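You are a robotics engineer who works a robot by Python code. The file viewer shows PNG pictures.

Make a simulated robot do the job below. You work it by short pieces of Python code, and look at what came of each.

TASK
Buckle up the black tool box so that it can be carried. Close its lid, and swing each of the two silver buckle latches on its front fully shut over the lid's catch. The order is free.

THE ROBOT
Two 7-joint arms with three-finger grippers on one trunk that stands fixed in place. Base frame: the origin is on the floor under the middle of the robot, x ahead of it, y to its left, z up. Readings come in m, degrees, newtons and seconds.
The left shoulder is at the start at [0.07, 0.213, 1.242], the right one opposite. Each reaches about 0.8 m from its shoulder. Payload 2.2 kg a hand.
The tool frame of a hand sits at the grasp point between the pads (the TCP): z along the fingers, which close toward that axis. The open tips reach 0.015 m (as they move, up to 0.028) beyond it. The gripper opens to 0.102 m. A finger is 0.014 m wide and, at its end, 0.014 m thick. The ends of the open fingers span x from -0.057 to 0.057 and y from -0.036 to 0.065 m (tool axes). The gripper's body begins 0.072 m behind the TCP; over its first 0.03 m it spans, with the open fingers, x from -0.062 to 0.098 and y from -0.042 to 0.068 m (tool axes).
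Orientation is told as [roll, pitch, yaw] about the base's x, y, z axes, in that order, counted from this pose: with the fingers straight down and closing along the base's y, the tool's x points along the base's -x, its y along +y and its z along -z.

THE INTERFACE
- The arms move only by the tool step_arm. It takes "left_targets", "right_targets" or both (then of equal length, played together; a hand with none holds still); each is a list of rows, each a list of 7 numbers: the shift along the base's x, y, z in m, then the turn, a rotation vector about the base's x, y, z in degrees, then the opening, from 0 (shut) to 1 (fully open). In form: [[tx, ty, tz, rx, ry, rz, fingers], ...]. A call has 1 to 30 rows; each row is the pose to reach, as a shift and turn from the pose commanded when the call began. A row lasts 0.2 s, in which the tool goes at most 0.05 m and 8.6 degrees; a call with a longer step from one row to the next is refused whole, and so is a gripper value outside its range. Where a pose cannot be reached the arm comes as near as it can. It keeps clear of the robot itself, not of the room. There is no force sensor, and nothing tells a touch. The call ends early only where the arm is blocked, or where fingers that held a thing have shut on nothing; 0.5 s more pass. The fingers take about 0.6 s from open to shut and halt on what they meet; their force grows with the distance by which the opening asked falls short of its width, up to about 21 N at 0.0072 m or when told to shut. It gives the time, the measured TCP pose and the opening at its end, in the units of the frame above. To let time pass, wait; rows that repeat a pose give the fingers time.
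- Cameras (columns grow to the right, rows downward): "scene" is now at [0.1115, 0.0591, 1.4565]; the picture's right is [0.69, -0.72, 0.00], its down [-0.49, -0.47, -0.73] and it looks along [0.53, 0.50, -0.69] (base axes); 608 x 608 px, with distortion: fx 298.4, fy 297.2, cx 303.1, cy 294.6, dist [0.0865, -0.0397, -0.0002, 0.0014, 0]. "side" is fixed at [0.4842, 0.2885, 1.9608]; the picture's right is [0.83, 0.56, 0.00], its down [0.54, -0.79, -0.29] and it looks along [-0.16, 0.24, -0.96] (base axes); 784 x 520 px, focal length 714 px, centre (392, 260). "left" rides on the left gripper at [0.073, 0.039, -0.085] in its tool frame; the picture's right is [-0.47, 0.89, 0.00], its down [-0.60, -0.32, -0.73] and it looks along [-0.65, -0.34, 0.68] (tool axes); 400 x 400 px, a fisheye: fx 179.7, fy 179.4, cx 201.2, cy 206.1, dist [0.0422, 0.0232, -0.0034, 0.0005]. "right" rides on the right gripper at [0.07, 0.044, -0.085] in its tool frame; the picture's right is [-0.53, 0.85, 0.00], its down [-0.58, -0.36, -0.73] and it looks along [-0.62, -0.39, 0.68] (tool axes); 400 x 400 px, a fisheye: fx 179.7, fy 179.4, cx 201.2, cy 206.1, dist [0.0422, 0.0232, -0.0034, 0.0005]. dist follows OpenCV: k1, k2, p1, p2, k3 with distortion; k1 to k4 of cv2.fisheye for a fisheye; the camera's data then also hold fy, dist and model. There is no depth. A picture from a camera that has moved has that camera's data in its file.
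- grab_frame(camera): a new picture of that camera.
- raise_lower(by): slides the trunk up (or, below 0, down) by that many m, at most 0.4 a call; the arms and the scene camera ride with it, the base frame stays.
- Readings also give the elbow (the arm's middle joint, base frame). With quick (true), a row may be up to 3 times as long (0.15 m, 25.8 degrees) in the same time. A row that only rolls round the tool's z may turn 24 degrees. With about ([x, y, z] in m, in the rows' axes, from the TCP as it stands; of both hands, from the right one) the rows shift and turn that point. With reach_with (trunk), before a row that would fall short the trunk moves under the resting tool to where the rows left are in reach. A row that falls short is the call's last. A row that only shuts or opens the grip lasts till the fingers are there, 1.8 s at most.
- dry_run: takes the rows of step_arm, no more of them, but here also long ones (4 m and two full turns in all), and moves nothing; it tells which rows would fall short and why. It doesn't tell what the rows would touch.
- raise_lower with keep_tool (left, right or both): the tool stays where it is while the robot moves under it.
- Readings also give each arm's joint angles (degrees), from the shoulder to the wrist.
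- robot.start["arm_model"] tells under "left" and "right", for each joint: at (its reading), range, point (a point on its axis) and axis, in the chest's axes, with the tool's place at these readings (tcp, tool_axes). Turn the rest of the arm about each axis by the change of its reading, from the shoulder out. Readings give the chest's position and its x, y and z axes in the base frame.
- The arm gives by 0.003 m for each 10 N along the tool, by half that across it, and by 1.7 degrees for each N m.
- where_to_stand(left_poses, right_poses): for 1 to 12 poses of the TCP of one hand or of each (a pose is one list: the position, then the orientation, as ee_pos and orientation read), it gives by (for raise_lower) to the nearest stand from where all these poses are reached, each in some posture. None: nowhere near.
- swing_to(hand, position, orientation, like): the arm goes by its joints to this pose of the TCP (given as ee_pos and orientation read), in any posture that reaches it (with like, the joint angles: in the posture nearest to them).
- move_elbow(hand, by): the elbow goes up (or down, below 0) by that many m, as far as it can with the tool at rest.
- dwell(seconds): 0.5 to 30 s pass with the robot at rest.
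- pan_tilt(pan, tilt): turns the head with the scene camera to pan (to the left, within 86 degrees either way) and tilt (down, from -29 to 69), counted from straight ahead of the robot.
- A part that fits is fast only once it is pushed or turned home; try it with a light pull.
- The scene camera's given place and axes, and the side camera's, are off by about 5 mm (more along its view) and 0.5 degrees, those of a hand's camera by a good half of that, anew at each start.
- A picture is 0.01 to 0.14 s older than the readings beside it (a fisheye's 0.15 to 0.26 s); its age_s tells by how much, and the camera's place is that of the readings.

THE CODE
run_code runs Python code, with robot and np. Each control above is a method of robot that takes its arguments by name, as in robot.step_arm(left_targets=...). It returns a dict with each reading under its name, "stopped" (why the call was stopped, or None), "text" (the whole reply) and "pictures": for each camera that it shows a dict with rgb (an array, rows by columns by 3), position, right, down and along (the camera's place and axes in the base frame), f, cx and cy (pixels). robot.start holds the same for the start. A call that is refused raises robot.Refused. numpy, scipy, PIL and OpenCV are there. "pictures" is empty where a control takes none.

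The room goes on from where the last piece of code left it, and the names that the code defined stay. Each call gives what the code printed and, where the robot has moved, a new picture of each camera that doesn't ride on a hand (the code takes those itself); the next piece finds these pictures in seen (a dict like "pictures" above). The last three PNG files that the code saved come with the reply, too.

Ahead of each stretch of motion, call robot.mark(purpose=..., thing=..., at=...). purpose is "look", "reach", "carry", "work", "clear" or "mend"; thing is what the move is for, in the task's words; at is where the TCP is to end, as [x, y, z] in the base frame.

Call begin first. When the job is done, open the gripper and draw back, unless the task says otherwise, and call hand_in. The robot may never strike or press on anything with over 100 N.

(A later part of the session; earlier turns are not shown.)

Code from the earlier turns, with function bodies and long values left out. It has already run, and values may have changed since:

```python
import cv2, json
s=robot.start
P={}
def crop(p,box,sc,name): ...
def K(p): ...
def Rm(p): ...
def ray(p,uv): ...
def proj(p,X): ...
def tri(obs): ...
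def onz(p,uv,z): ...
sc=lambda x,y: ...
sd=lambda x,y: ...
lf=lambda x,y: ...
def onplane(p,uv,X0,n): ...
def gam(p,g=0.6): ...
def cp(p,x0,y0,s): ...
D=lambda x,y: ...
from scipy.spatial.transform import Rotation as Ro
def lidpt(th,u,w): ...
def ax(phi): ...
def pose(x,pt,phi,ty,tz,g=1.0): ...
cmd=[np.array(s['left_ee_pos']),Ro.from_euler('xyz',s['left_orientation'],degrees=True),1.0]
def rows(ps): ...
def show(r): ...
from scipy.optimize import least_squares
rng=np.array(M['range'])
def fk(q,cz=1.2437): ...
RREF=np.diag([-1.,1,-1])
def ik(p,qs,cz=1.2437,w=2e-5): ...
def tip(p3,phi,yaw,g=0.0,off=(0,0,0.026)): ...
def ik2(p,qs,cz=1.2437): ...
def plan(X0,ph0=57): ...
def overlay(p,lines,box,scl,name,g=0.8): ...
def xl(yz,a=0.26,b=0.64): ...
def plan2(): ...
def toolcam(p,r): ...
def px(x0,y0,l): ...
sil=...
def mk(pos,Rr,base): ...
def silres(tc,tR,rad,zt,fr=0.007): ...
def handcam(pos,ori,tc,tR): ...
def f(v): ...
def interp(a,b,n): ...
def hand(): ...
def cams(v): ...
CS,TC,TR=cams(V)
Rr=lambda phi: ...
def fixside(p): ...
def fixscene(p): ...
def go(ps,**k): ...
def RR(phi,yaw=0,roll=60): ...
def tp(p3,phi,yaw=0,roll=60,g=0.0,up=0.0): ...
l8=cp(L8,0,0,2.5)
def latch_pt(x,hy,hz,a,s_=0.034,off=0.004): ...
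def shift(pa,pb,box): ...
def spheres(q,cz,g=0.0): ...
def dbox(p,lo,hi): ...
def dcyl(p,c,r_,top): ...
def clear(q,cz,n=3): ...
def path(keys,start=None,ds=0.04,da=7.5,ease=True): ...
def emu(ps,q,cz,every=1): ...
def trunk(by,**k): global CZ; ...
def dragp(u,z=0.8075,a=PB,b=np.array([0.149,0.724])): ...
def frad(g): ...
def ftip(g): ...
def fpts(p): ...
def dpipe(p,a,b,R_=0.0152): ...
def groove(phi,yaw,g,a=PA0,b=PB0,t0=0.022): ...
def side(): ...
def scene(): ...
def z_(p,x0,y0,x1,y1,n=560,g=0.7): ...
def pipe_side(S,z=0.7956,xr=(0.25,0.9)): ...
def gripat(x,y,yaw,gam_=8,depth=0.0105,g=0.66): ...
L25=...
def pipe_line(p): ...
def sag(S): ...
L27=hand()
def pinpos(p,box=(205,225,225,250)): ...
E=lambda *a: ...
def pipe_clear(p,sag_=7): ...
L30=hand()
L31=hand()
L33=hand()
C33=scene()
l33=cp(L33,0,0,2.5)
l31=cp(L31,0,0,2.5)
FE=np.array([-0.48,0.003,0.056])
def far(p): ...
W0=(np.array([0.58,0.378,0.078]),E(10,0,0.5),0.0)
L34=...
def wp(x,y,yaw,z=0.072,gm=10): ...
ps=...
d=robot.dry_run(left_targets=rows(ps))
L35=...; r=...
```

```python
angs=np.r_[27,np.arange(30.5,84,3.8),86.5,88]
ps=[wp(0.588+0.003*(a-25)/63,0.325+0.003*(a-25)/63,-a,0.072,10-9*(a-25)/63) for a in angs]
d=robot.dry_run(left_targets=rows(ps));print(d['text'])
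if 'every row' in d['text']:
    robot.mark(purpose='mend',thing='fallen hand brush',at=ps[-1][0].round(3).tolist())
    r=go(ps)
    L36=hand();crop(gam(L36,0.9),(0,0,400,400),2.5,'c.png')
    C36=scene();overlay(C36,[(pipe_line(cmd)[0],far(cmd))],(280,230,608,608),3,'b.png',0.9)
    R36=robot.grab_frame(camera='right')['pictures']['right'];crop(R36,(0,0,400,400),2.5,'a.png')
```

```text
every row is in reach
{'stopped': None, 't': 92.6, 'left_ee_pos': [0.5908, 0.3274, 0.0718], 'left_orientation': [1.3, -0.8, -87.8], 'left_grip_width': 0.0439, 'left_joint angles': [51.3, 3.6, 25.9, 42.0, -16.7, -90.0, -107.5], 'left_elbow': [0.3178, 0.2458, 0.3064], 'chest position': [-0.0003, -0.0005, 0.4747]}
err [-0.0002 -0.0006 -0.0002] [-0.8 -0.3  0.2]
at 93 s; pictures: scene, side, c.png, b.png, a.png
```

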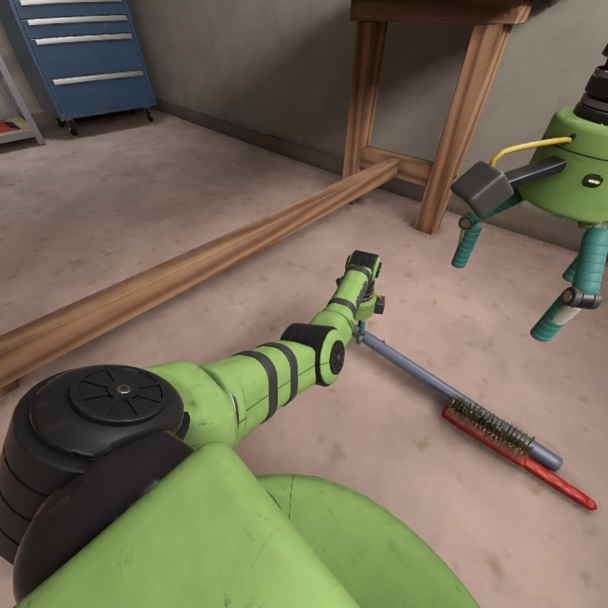

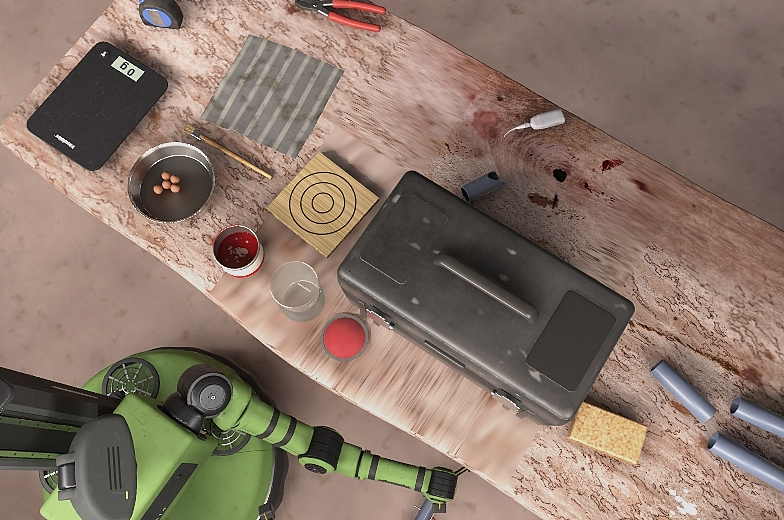

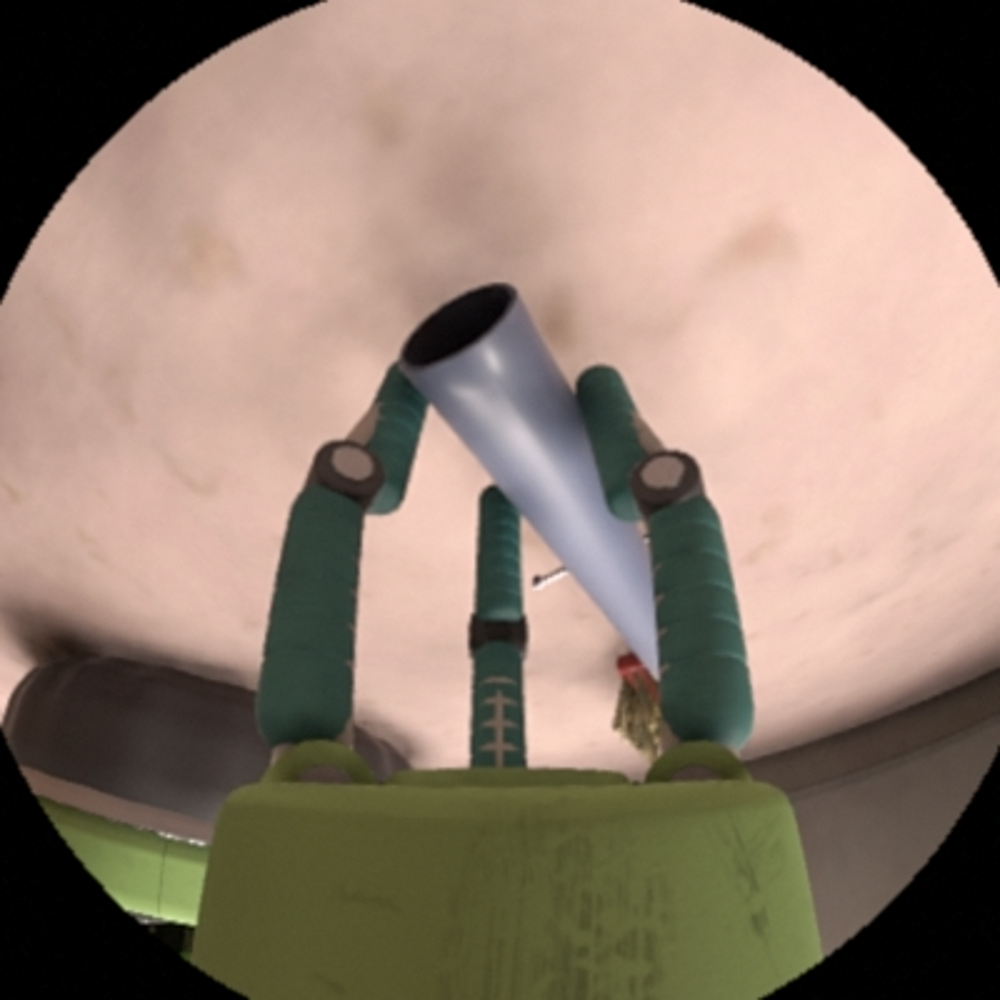

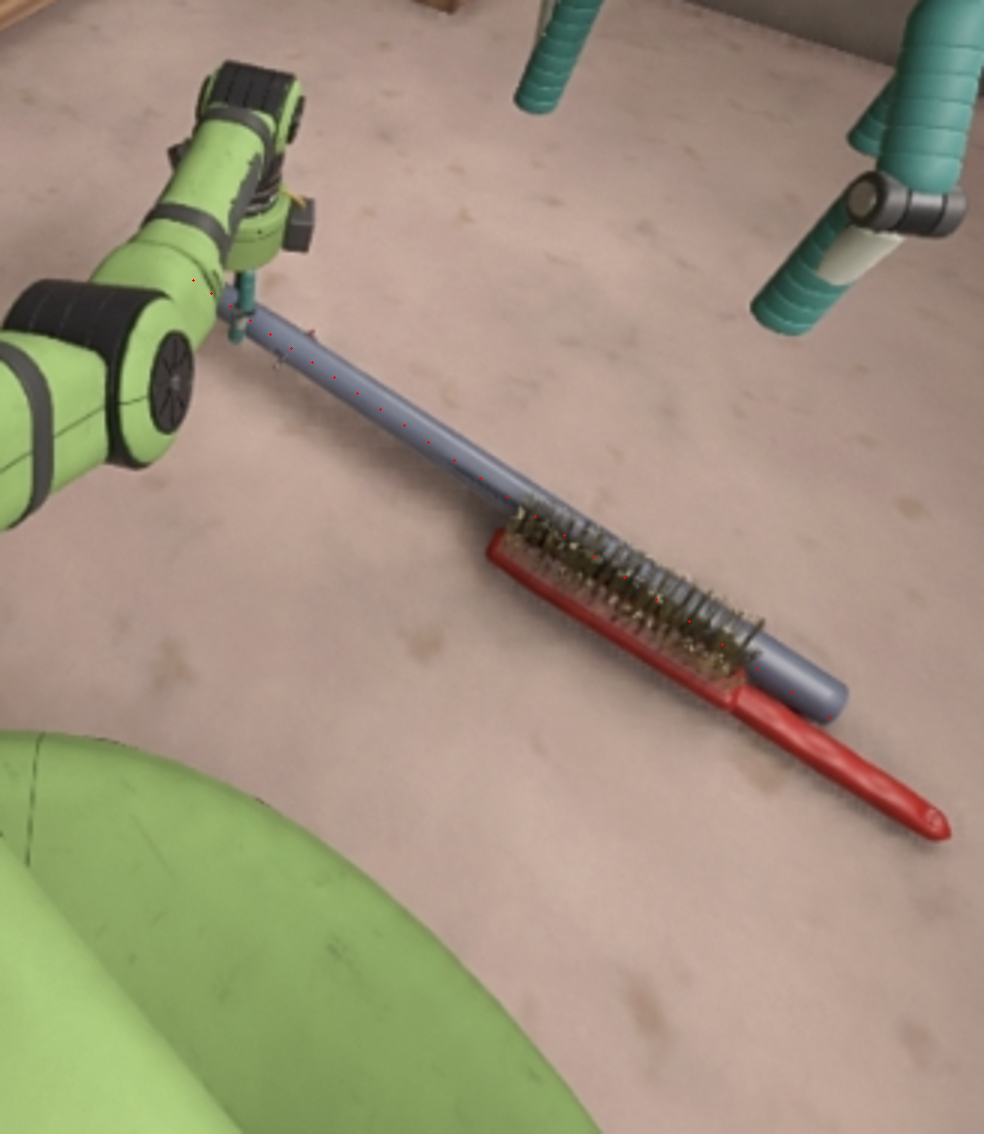

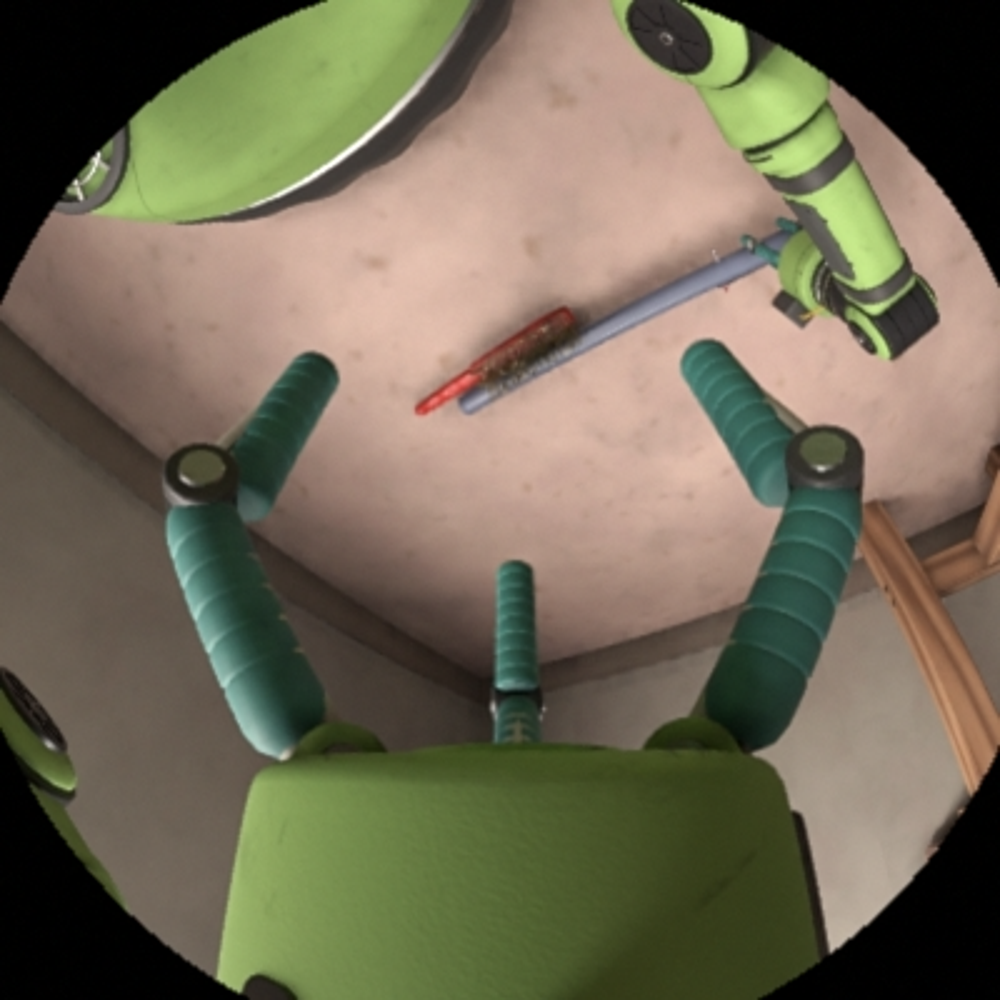

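```python
def pipe_in_hand(L,x0=(0.0074,0.0175,0.0,0.07)):
    c=mk(TC,TR,L);im=cv2.GaussianBlur(L['rgb'].astype(np.float32),(0,0),0.7);f_=(im[...,2]-im[...,0])/(im.sum(2)+30)
    from scipy.ndimage import map_coordinates as mc
    def sil(v,t,sg):
        a=np.array([0,v[0],v[1]]);u=np.array([-1,v[2],v[3]]);u/=np.linalg.norm(u);w=TC-a;w-=u*(w@u);D_=np.linalg.norm(w);w/=D_;n=np.cross(u,w);k=0.0152/D_
        return proj(c,a+t[:,None]*u+0.0152*(k*w+sg*np.sqrt(1-k*k)*n))
    v=np.array(x0)
    for it in range(3):
        ob=[]
        for sg in (1,-1):
            left=sil(v,np.array([0.]),sg)[0,0]<sil(v,np.array([0.]),-sg)[0,0]
            t=np.r_[np.linspace(-0.012,0.012,6),np.linspace(0.045,0.06,3),np.linspace(0.085,0.15,8)] if left else np.linspace(-0.033,-0.012,8)
            p=sil(v,t,sg);d=sil(v,t+1e-4,sg)-p;d/=np.linalg.norm(d,axis=1)[:,None];nn=np.stack([d[:,1],-d[:,0]],1);o=np.arange(-4,4,0.1)
            for ti,pi,ni in zip(t,p,nn):
                g=np.abs(np.gradient(mc(f_,[pi[1]+o*ni[1],pi[0]+o*ni[0]],order=3)));ob.append((ti,sg,pi+ni*o[g.argmax()],ni))
        v=least_squares(lambda v:[(sil(v,np.array([t]),sg)[0]-p)@n for t,sg,p,n in ob]+[(v[0]-0.0074)/0.0005,v[2]/0.003],v,loss='soft_l1',f_scale=0.5,x_scale=1e-3).x
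    return 'y %.4f z %.4f yaw %.1f sag %.1f'%(v[0],v[1],np.degrees(v[2]),np.degrees(v[3]))
for L in (L25,L27,L30,L34,L35,L36): print(pipe_in_hand(L))
c36=cp(C36,280,230,3);r36=cp(R36,0,0,2.5);l36=cp(L36,0,0,2.5)
print('head',tri([c36(495,543),r36(567,313),l36(628,660)]),onz(*c36(495,543),0.012),onz(*r36(567,313),0.012))
print('neck',onz(*c36(740,697),0.012),onz(*r36(472,377),0.012),'end',onz(*c36(946,833),0.01),onz(*r36(417,411),0.01))
print('pipe end',tri([c36(838,705),r36(463,408)]),onz(*c36(838,705),0.015),onz(*r36(463,408),0.015),far(cmd))
```

```text
y 0.0099 z 0.0120 yaw -0.0 sag 0.0
y 0.0075 z 0.0179 yaw -0.0 sag 1.8
y 0.0079 z 0.0161 yaw -0.0 sag 3.2
y 0.0070 z 0.0213 yaw 0.0 sag 3.4
y 0.0069 z 0.0217 yaw 0.0 sag 4.3
y 0.0075 z 0.0205 yaw -0.0 sag 6.1
head (array([0.5772, 0.0572, 0.0068]), [0.0039, 0.0018, 0.0037]) [0.57687713 0.05441337 0.012     ] [0.57597519 0.05918856 0.012     ]
neck [ 0.5876297  -0.10760846  0.012     ] [ 0.59164933 -0.10596194  0.012     ] end [ 0.59172011 -0.22328061  0.01      ] [ 0.59471381 -0.21310735  0.01      ]
pipe end (array([ 0.6393, -0.1587, -0.0057]), [0.0022, 0.0022]) [ 0.62523382 -0.15430785  0.015     ] [ 0.62766921 -0.14747296  0.015     ] [ 0.61172621 -0.15156881  0.01606089]
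at 93 s; pictures: none, as the robot has not moved
```

```python
ps=[wp(0.588,0.328,a,z,1) for a,z in [(-86.5,0.072),(-84,0.070),(-81,0.066),(-78,0.06),(-75.5,0.053),(-74,0.046),(-73,0.041),(-73,0.0385)]]
robot.mark(purpose='mend',thing='grey pipe, fresh grip',at=ps[-1][0].round(3).tolist())
r=go(ps)
L37=hand();print(pipe_in_hand(L37));crop(gam(L37,0.9),(0,0,400,400),2.5,'c.png')
C37=scene();overlay(C37,[pipe_line(cmd)],(280,230,608,608),3,'b.png',0.9)
R37=robot.grab_frame(camera='right')['pictures']['right'];crop(R37,(0,0,400,400),2.5,'a.png')
```

```text
{'stopped': None, 't': 94.6, 'left_ee_pos': [0.5877, 0.3263, 0.0368], 'left_orientation': [1.0, -0.6, -73.4], 'left_grip_width': 0.0439, 'left_joint angles': [52.0, 4.3, 27.9, 33.7, -18.6, -82.5, -92.3], 'left_elbow': [0.3238, 0.2492, 0.3083], 'chest position': [-0.0003, -0.0005, 0.4747]}
err [-0.0003 -0.0017 -0.0017] [-0.6 -0.2 -0.4]
y 0.0094 z 0.0164 yaw -0.0 sag 1.0
at 95 s; pictures: scene, side, c.png, b.png, a.png
```

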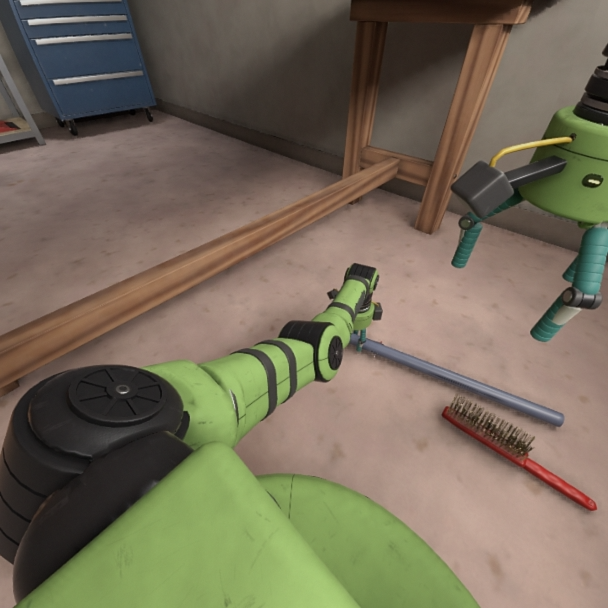

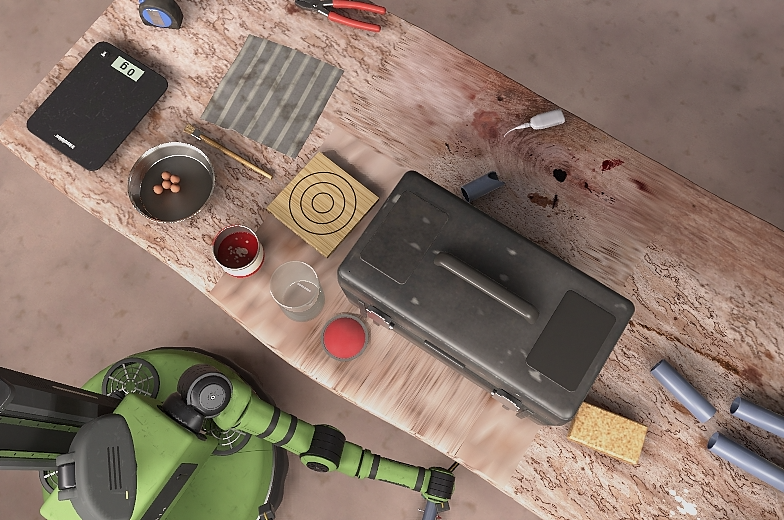

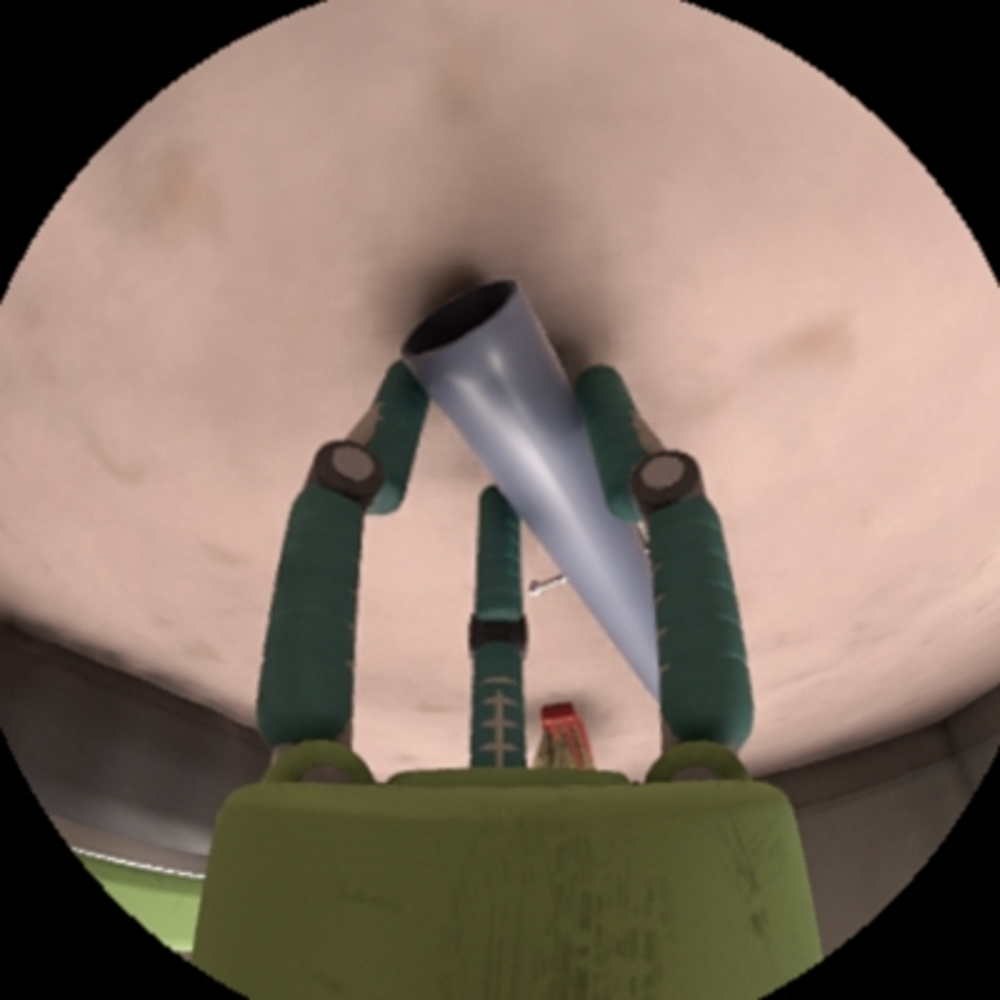

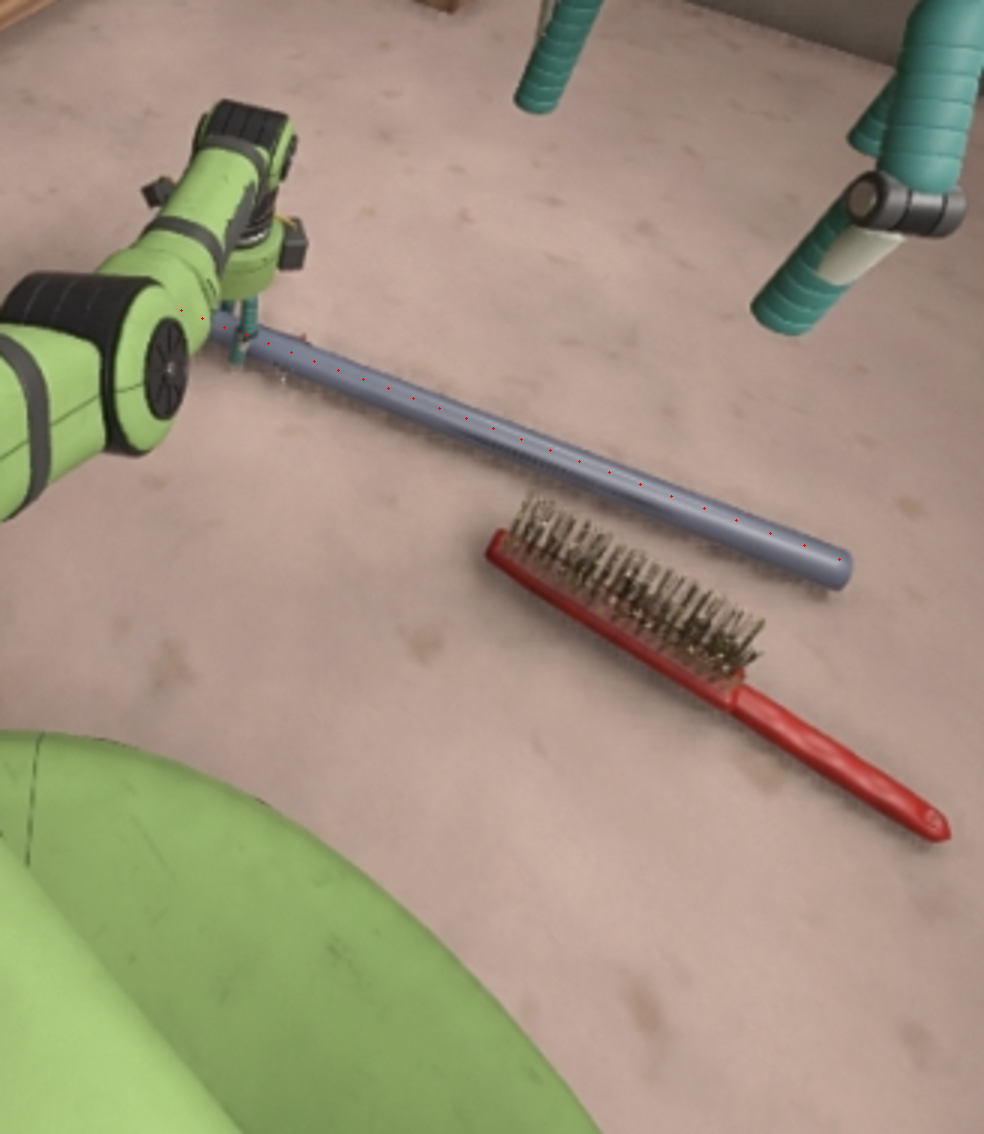

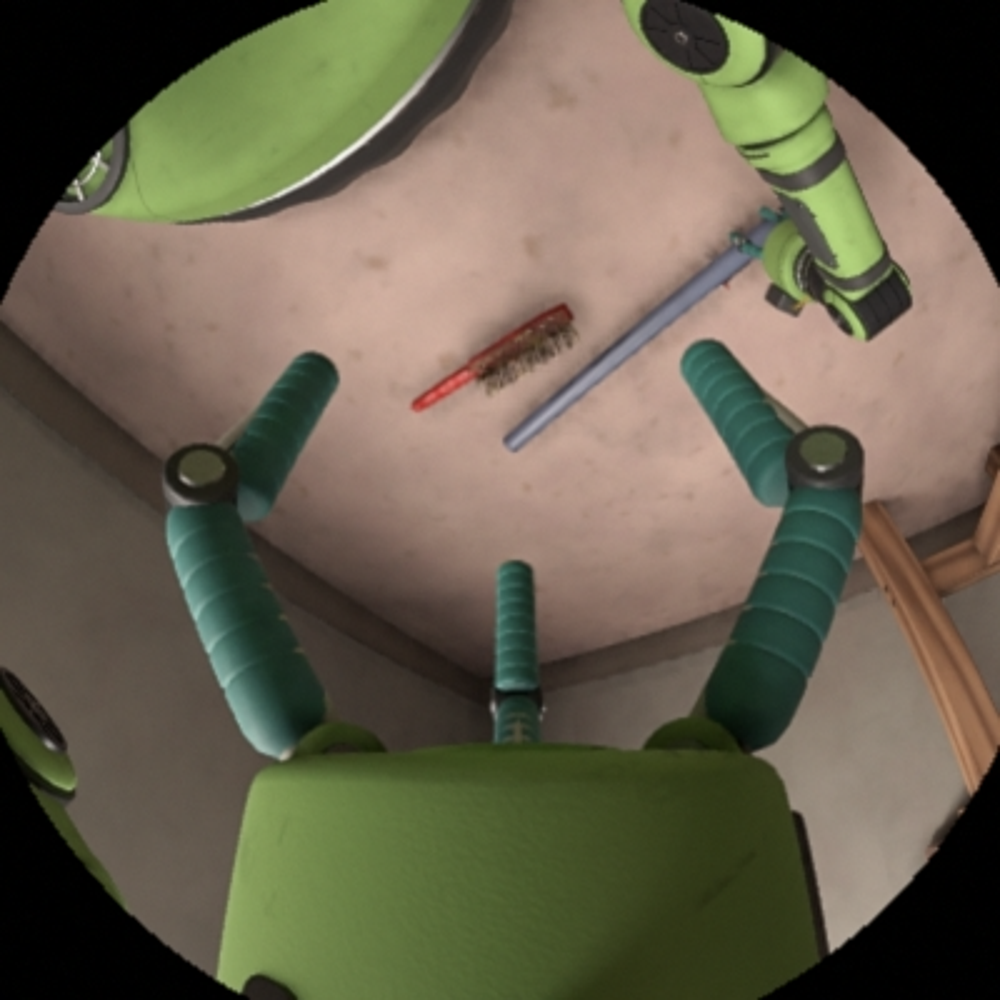

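```python
MR=s['arm_model']['right'];q0R=np.array(MR['at']);PTR=np.array(MR['point']);AXR=np.array(MR['axis']);AXR/=np.linalg.norm(AXR,axis=1)[:,None];TAR=Ro.from_matrix(np.array(MR['tool_axes']).T).as_matrix()
def fkR(q,cz):
    R=np.eye(3);t=np.array([0.0003,-0.0003,cz]);pts=[]
    for i in range(7):
        pts.append(R@PTR[i]+t);Ri=Ro.from_rotvec(AXR[i]*np.radians(q[i]-q0R[i])).as_matrix();t=t+R@(PTR[i]-Ri@PTR[i]);R=R@Ri
    return R@np.array(MR['tcp'])+t,R@TAR,np.array(pts)
def ikR(p,qs,cz,w=2e-5):
    Rt=p[1].as_matrix()@RREF
    def f(q):
        x,R,_=fkR(q,cz); return np.r_[x-p[0],0.2*Ro.from_matrix(R@Rt.T).as_rotvec(),w*(q-qs)]
    r=least_squares(f,np.clip(qs,rng[:,0]+1.1,rng[:,1]-1.1),bounds=(rng[:,0]+1,rng[:,1]-1),max_nfev=60); return r.x,np.linalg.norm(r.fun[:6])
def emuR(ps,q,cz,every=1):
    q=np.array(q,float)
    for i,p in enumerate(ps):
        q,e=ikR(p,q,cz)
        if i%every==0 or i==len(ps)-1: print(i,p[0].round(3),q.round(),round(e,4),fkR(q,cz)[2][3].round(2),fkR(q,cz)[2][5].round(2))
    return q
cmR=[np.array([0.4092,0.061,1.2803-1.244+0.4746]),E(0,0,0.05),1.0]
def rowsR(ps): return [[*map(float,p-cmR[0]),*map(float,(R*cmR[1].inv()).as_rotvec(degrees=True)),float(g)] for p,R,g in ps]
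def both(pl,pr):
    k={}
    n=max(len(pl or []),len(pr or []))
    if pl:k['left_targets']=rows(list(pl)+[pl[-1]]*(n-len(pl)))
    if pr:k['right_targets']=rowsR(list(pr)+[pr[-1]]*(n-len(pr)))
    return k
def go2(pl,pr):
    r=robot.step_arm(**both(pl,pr));print('stopped',r['stopped'],'t',r['t'],'chest',r['chest position'])
    for nm,c,p in(('left',cmd,pl),('right',cmR,pr)):
        if not p: continue
        if r['stopped'] is None: c[:]=list(p[-1])
        else: c[:]=[np.array(r[nm+'_ee_pos']),E(*r[nm+'_orientation']),p[-1][2]]
        r[nm+'err']=np.array(r[nm+'_ee_pos'])-c[0]
        print(nm,r[nm+'_ee_pos'],r[nm+'_orientation'],r[nm+'_grip_width'],r[nm+'_joint angles'],r[nm+'_elbow'],'err',r[nm+'err'].round(4),(E(*r[nm+'_orientation'])*c[1].inv()).as_rotvec(degrees=True).round(1))
    return r
# right camera in its tool frame, position refined on the fingers
R0_=E(*s['right_orientation']).as_matrix()@RREF;tcR=R0_.T@(P['right']['position']-s['right_ee_pos']);TRR=Ro.from_matrix(Rm(P['right'])@R0_).as_matrix()
im=R37['rgb'].astype(np.float32);m=cv2.resize((im[...,1]-im[...,0])/(im.sum(2)+20),None,fx=5,fy=5,interpolation=cv2.INTER_CUBIC)>0.035
cs_=np.vstack([c[:,0] for c in cv2.findContours(m.astype(np.uint8),cv2.RETR_LIST,cv2.CHAIN_APPROX_NONE)[0]]);cs_=(cs_+.5)/5-.5
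sel=lambda x0,y0,x1,y1:[tuple(p) for p in cs_[(cs_[:,0]>x0)&(cs_[:,0]<x1)&(cs_[:,1]>y0)&(cs_[:,1]<y1)][::25]]
silL=sil;sil={-30:sel(100,135,140,160),90:sel(268,130,305,154),210:sel(195,220,220,265)}
fr_=least_squares(lambda v:np.r_[silres(tcR+v[:3],TRR@Ro.from_rotvec(v[3:]).as_matrix(),0.0578,0.0169)/0.0005,v[:3]/0.003,v[3:]/0.005],np.zeros(6),x_scale=1e-3,loss='soft_l1');sil=silL
TCR=tcR+fr_.x[:3];TRR=TRR@Ro.from_rotvec(fr_.x[3:]).as_matrix();print(fr_.x.round(4),np.abs(fr_.fun).mean())
def handR():
    p=robot.grab_frame(camera='right')['pictures']['right'];return mk(*handcam(cmR[0],cmR[1].as_euler('xyz',degrees=True),TCR,TRR),p)
R37=handR()
HR=(np.array([0.584,-0.148,0.10]),E(0,0,-87),0.6)
pr=path([(np.array([0.53,-0.09,0.33]),E(0,0,-50),0.8),HR],ds=0.045,da=8.2)
emuR(pr+[(HR[0]-[0,0,0.07],HR[1],0.6)],r['right_joint angles'],CZ,3)
c0=tuple(cmd);lo=c0[0]-[0,0,0.0055]
pl=[(c0[0],c0[1],0.5)]*4+[(lo,c0[1],0.5)]*3+[(lo,c0[1],0.0)]
d=robot.dry_run(**both(pl,pr));print(d['text'])
if 'every row' in d['text']:
    robot.mark(purpose='mend',thing='fallen hand brush',at=[0.584,-0.148,0.03])
    r=go2(pl,pr)
    L38=hand();print(pipe_in_hand(L38));crop(gam(L38,0.9),(0,0,400,400),2.5,'c.png')
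    R38=handR();crop(R38,(0,0,400,400),2.5,'a.png')
```

```text
[-0.0017 -0.0028  0.0021 -0.0028  0.0009  0.0047] 0.6403194287325581
0 [0.584 0.314 0.057] [  64.  -22.  -90.   36. -117.   50.  -45.] 0.1451 [ 0.31 -0.07  0.36] [0.47 0.15 0.28]
3 [0.564 0.231 0.153] [  76.  -22.  -90.   36. -104.   67.  -52.] 0.0725 [ 0.33 -0.07  0.41] [0.5  0.15 0.37]
6 [0.547 0.137 0.238] [ 87. -22. -90.  30. -93.  86. -63.] 0.0097 [ 0.34 -0.07  0.46] [0.53 0.13 0.45]
9 [0.534 0.028 0.304] [ 93.   3. -87.  64. -89.  94. -60.] 0.0 [ 0.37 -0.2   0.49] [0.53 0.03 0.52]
12 [ 0.53  -0.093  0.33 ] [ 95.  24. -85.  80. -87.  98. -72.] 0.0 [ 0.36 -0.31  0.5 ] [ 0.53 -0.09  0.54]
15 [ 0.553 -0.134  0.233] [ 86.  27. -89.  77. -93.  88. -58.] 0.0 [ 0.35 -0.33  0.46] [ 0.55 -0.13  0.45]
18 [ 0.58  -0.147  0.117] [ 75.  21. -92.  59. -98.  77. -56.] 0.0 [ 0.35 -0.29  0.4 ] [ 0.58 -0.15  0.33]
20 [ 0.584 -0.148  0.03 ] [ 67.  12. -93.  38. -99.  68. -64.] 0.0 [ 0.35 -0.25  0.35] [ 0.58 -0.15  0.24]
right hand would fall short: row 1, 2, 3, 4, 5, 6, 7 (row 1: joint 2 at its end (1 is at the shoulder); short by 0.311 m and 41.0 degrees; another posture of the arm reaches the last pose; with reach_with the robot looks for a place from which the rows are in reach)
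at 95 s; pictures: scene, side
```

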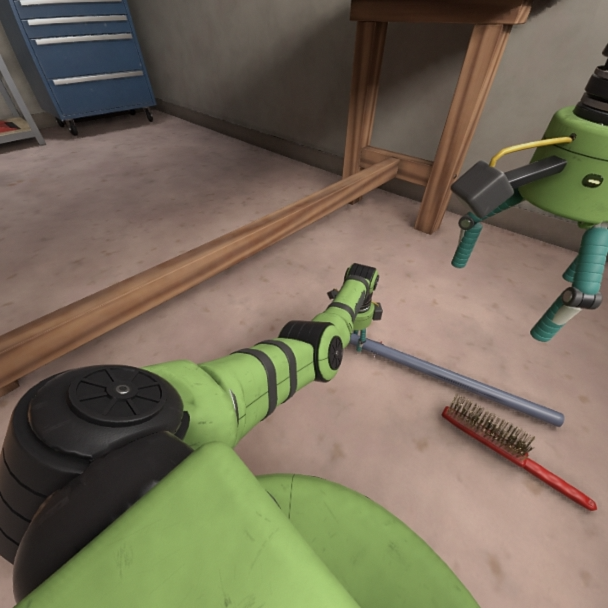

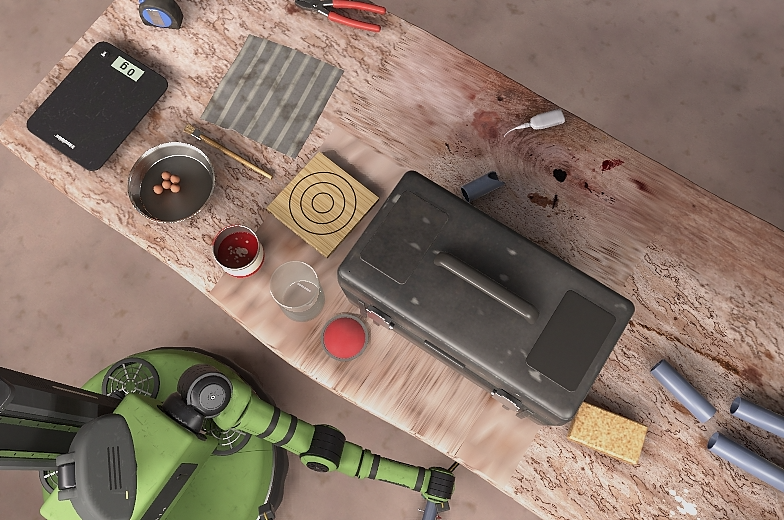

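```python
pr=path([(np.array([0.53,-0.09,0.33]),E(0,0,-50),0.8),HR],start=tuple(cmR),ds=0.045,da=8.2)
emuR(pr+[(HR[0]-[0,0,0.07],HR[1],0.6)],r['right_joint angles'],CZ,3)
d=robot.dry_run(**both(pl,pr));print(d['text'])
if 'every row' in d['text']:
    robot.mark(purpose='mend',thing='fallen hand brush',at=[0.584,-0.148,0.03])
    r=go2(pl,pr)
    L38=hand();print(pipe_in_hand(L38));crop(gam(L38,0.9),(0,0,400,400),2.5,'c.png')
    R38=handR();crop(R38,(0,0,400,400),2.5,'a.png')
```

```text
0 [0.422 0.044 0.499] [114.   3. -75.  74. -70. 111. -97.] 0.0 [ 0.34 -0.2   0.6 ] [0.42 0.04 0.71]
3 [ 0.487 -0.038  0.418] [105.  17. -82.  81. -77. 104. -85.] 0.0 [ 0.36 -0.27  0.56] [ 0.49 -0.04  0.63]
6 [ 0.534 -0.095  0.318] [ 96.  24. -89.  80. -85.  95. -72.] 0.0 [ 0.36 -0.31  0.51] [ 0.53 -0.1   0.53]
9 [ 0.569 -0.133  0.195] [ 85.  24. -94.  70. -92.  83. -61.] 0.0 [ 0.36 -0.31  0.45] [ 0.57 -0.13  0.41]
12 [ 0.584 -0.148  0.1  ] [ 75.  19. -96.  54. -95.  73. -56.] 0.0 [ 0.35 -0.28  0.4 ] [ 0.58 -0.15  0.31]
13 [ 0.584 -0.148  0.03 ] [ 68.  12. -96.  38. -96.  66. -64.] 0.0 [ 0.35 -0.25  0.36] [ 0.58 -0.15  0.24]
every row is in reach
stopped None t 97.6 chest [-0.0011, 0.0003, 0.4742]
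left [0.5881, 0.328, 0.0321] [0.8, -0.3, -73.2] 0.0439 [53.0, 5.0, 27.6, 30.1, -18.8, -80.4, -91.3] [0.3228, 0.252, 0.3137] err [ 0.0001  0.     -0.0009] [-0.3  0.1 -0.2]
right [0.5817, -0.1484, 0.1011] [-0.2, -0.2, -87.0] 0.0608 [81.5, 18.0, -110.1, 55.0, -83.5, 66.9, -55.8] [0.359, -0.2821, 0.4202] err [-0.0023 -0.0004  0.0011] [-0.2  0.2 -0. ]
y 0.0097 z 0.0128 yaw -0.0 sag 1.2
at 98 s; pictures: scene, side, c.png, a.png
```

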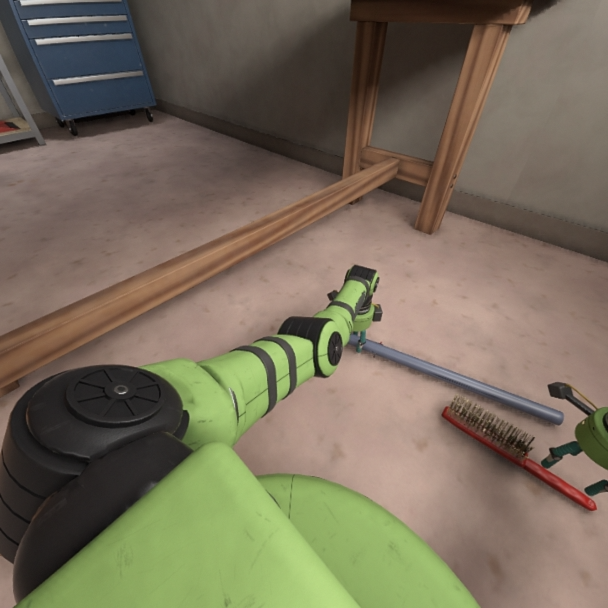

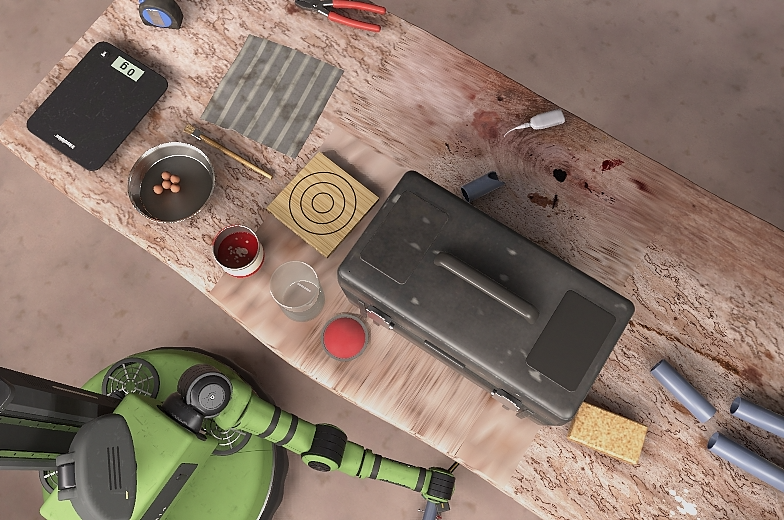

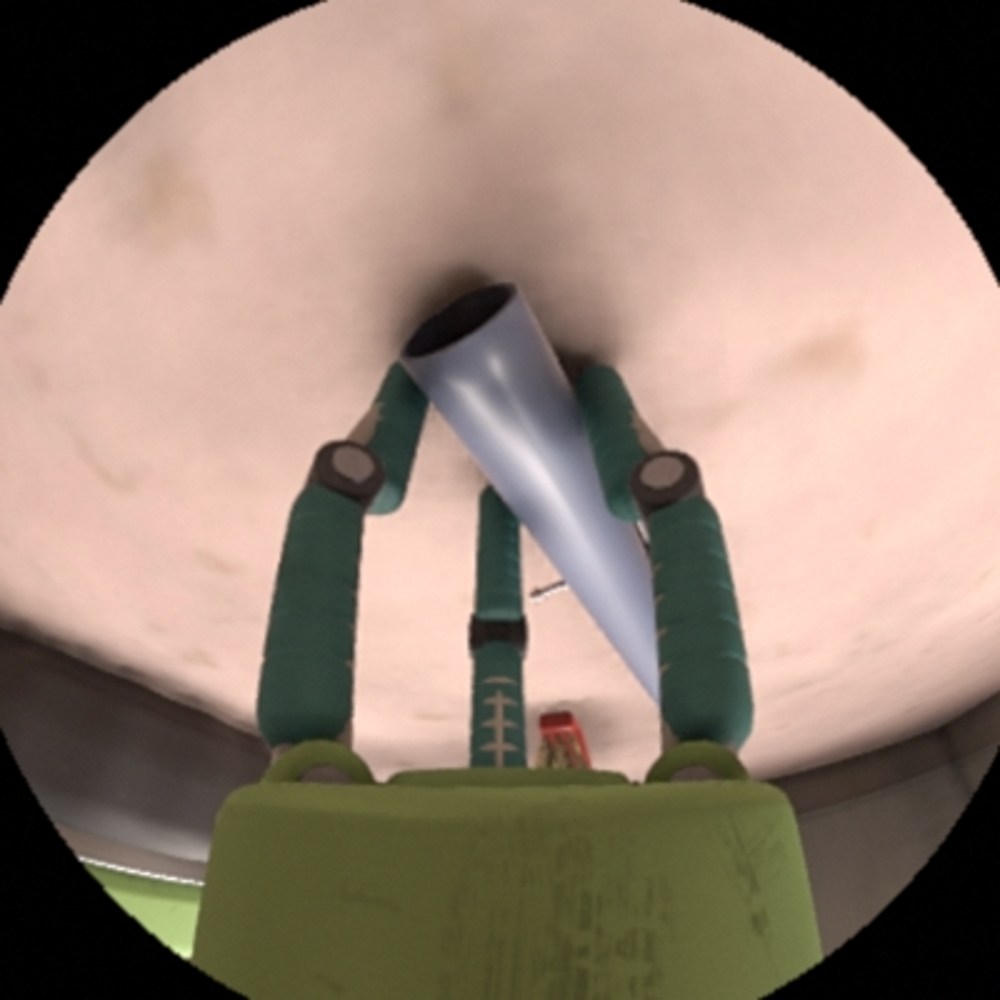

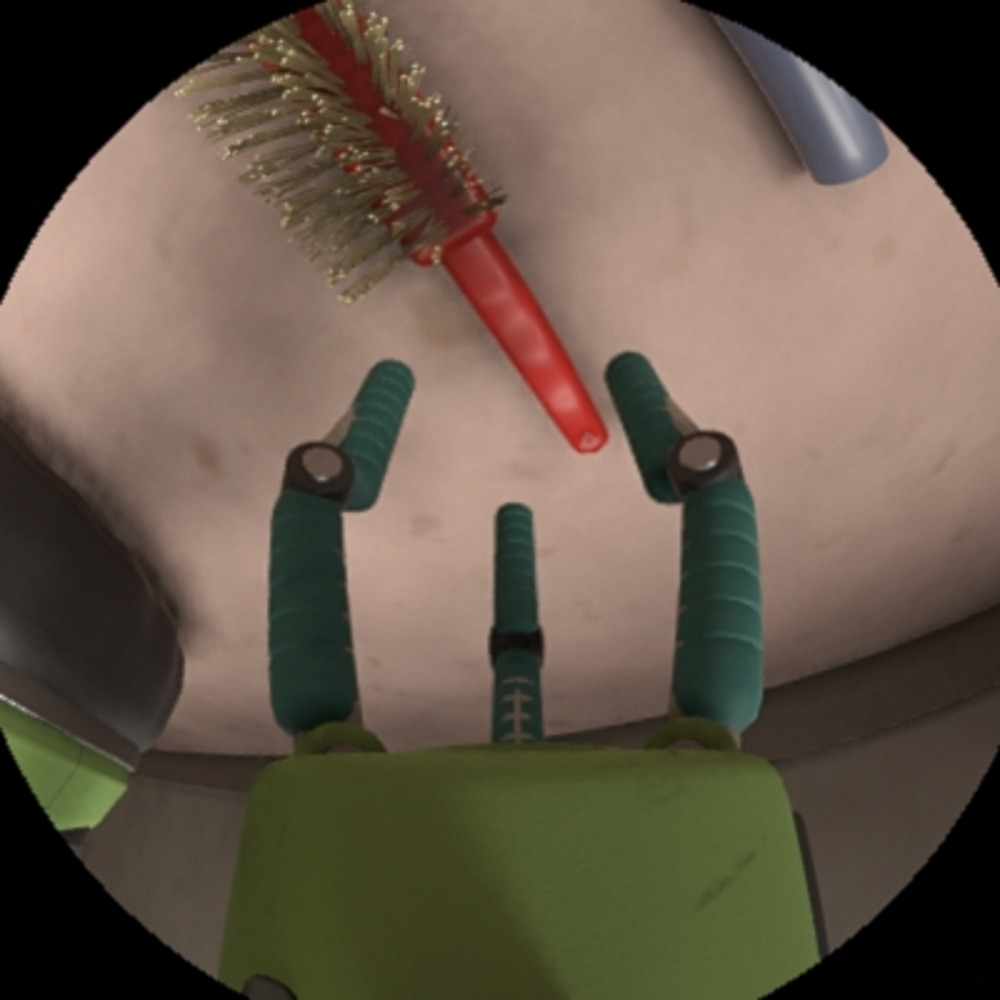

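```python
r38=cp(R38,0,0,2.5);r37=cp(R37,0,0,2.5);c37=cp(C37,280,230,3)
print('neck',tri([r38(468,250),r37(470,373),c37(742,697)]),'end',tri([r38(592,443),r37(414,408),c37(943,831)]))
for z in (0.008,0.012):
    print(z,[onz(*r38(*u),z)[:2].round(4).tolist() for u in [(468,250),(443,268),(492,232),(506,360),(552,322),(592,443)]])
print('block corners',onz(*r38(415,262),0.02),onz(*r38(495,213),0.02),'bristle',onz(*r38(345,298),0.065),onz(*r38(503,200),0.065))
```

```text
neck (array([ 0.5888, -0.109 ,  0.0099]), [0.0021, 0.0025, 0.0009]) end (array([ 0.5935, -0.2222,  0.0039]), [0.002, 0.0011, 0.0024])
0.008 [[0.5895, -0.1074], [0.5775, -0.1086], [0.6007, -0.1059], [0.5786, -0.1563], [0.6037, -0.1497], [0.594, -0.2165]]
0.012 [[0.5902, -0.1067], [0.5785, -0.1079], [0.6012, -0.1052], [0.5796, -0.1544], [0.6041, -0.148], [0.5947, -0.2133]]
block corners [ 0.57326821 -0.09918276  0.02      ] [ 0.60634158 -0.09856084  0.02      ] bristle [ 0.56456691 -0.09049935  0.065     ] [ 0.6139094  -0.09066153  0.065     ]
at 98 s; pictures: none, as the robot has not moved
```

```python
GR=(np.array([0.585,-0.147,0.0283]),E(0,0,-87.6),0.55)
r=go2(None,interp(tuple(cmR),GR,[0.3,0.62,0.85,0.96,1]))
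if r['stopped'] is None and abs(r['righterr'][2])<0.003:
    r=go2(None,[(GR[0],GR[1],0.0)]*2);R39=handR()
    if r['stopped'] is None and 0.028<r['right_grip_width']<0.045:
        r=go2(None,[(GR[0]+[0,0,dz],GR[1],0.0) for dz in (0.005,0.014,0.024,0.03)])
R40=handR();crop(R40,(0,0,400,400),2.5,'a.png');crop(R39,(0,0,400,400),2.5,'c.png')
crop(gam(scene(),0.85),(408,360,608,560),5,'b.png')
```

```text
stopped None t 99.2 chest [-0.0011, 0.0003, 0.4742]
right [0.5846, -0.1469, 0.0283] [-0.1, 0.0, -87.5] 0.0556 [71.3, 9.8, -109.2, 36.3, -83.2, 62.2, -64.6] [0.3529, -0.237, 0.3676] err [-0.0004  0.0001  0.    ] [-0.   0.1  0.1]
stopped None t 99.9 chest [-0.0011, 0.0003, 0.4742]
right [0.5846, -0.1465, 0.0285] [-0.2, 0.0, -87.4] 0.0315 [71.2, 9.6, -109.0, 35.9, -83.0, 62.4, -65.0] [0.3552, -0.2388, 0.3677] err [-0.0004  0.0005  0.0002] [-0.   0.2  0.2]
stopped None t 101.3 chest [-0.001, 0.0003, 0.4742]
right [0.5837, -0.1476, 0.0586] [0.0, -0.3, -87.5] 0.0315 [75.8, 14.1, -109.8, 46.2, -84.3, 63.9, -59.3] [0.3578, -0.2608, 0.3921] err [-0.0013 -0.0006  0.0003] [-0.3 -0.   0.1]
at 101 s; pictures: scene, side, a.png, c.png, b.png
```

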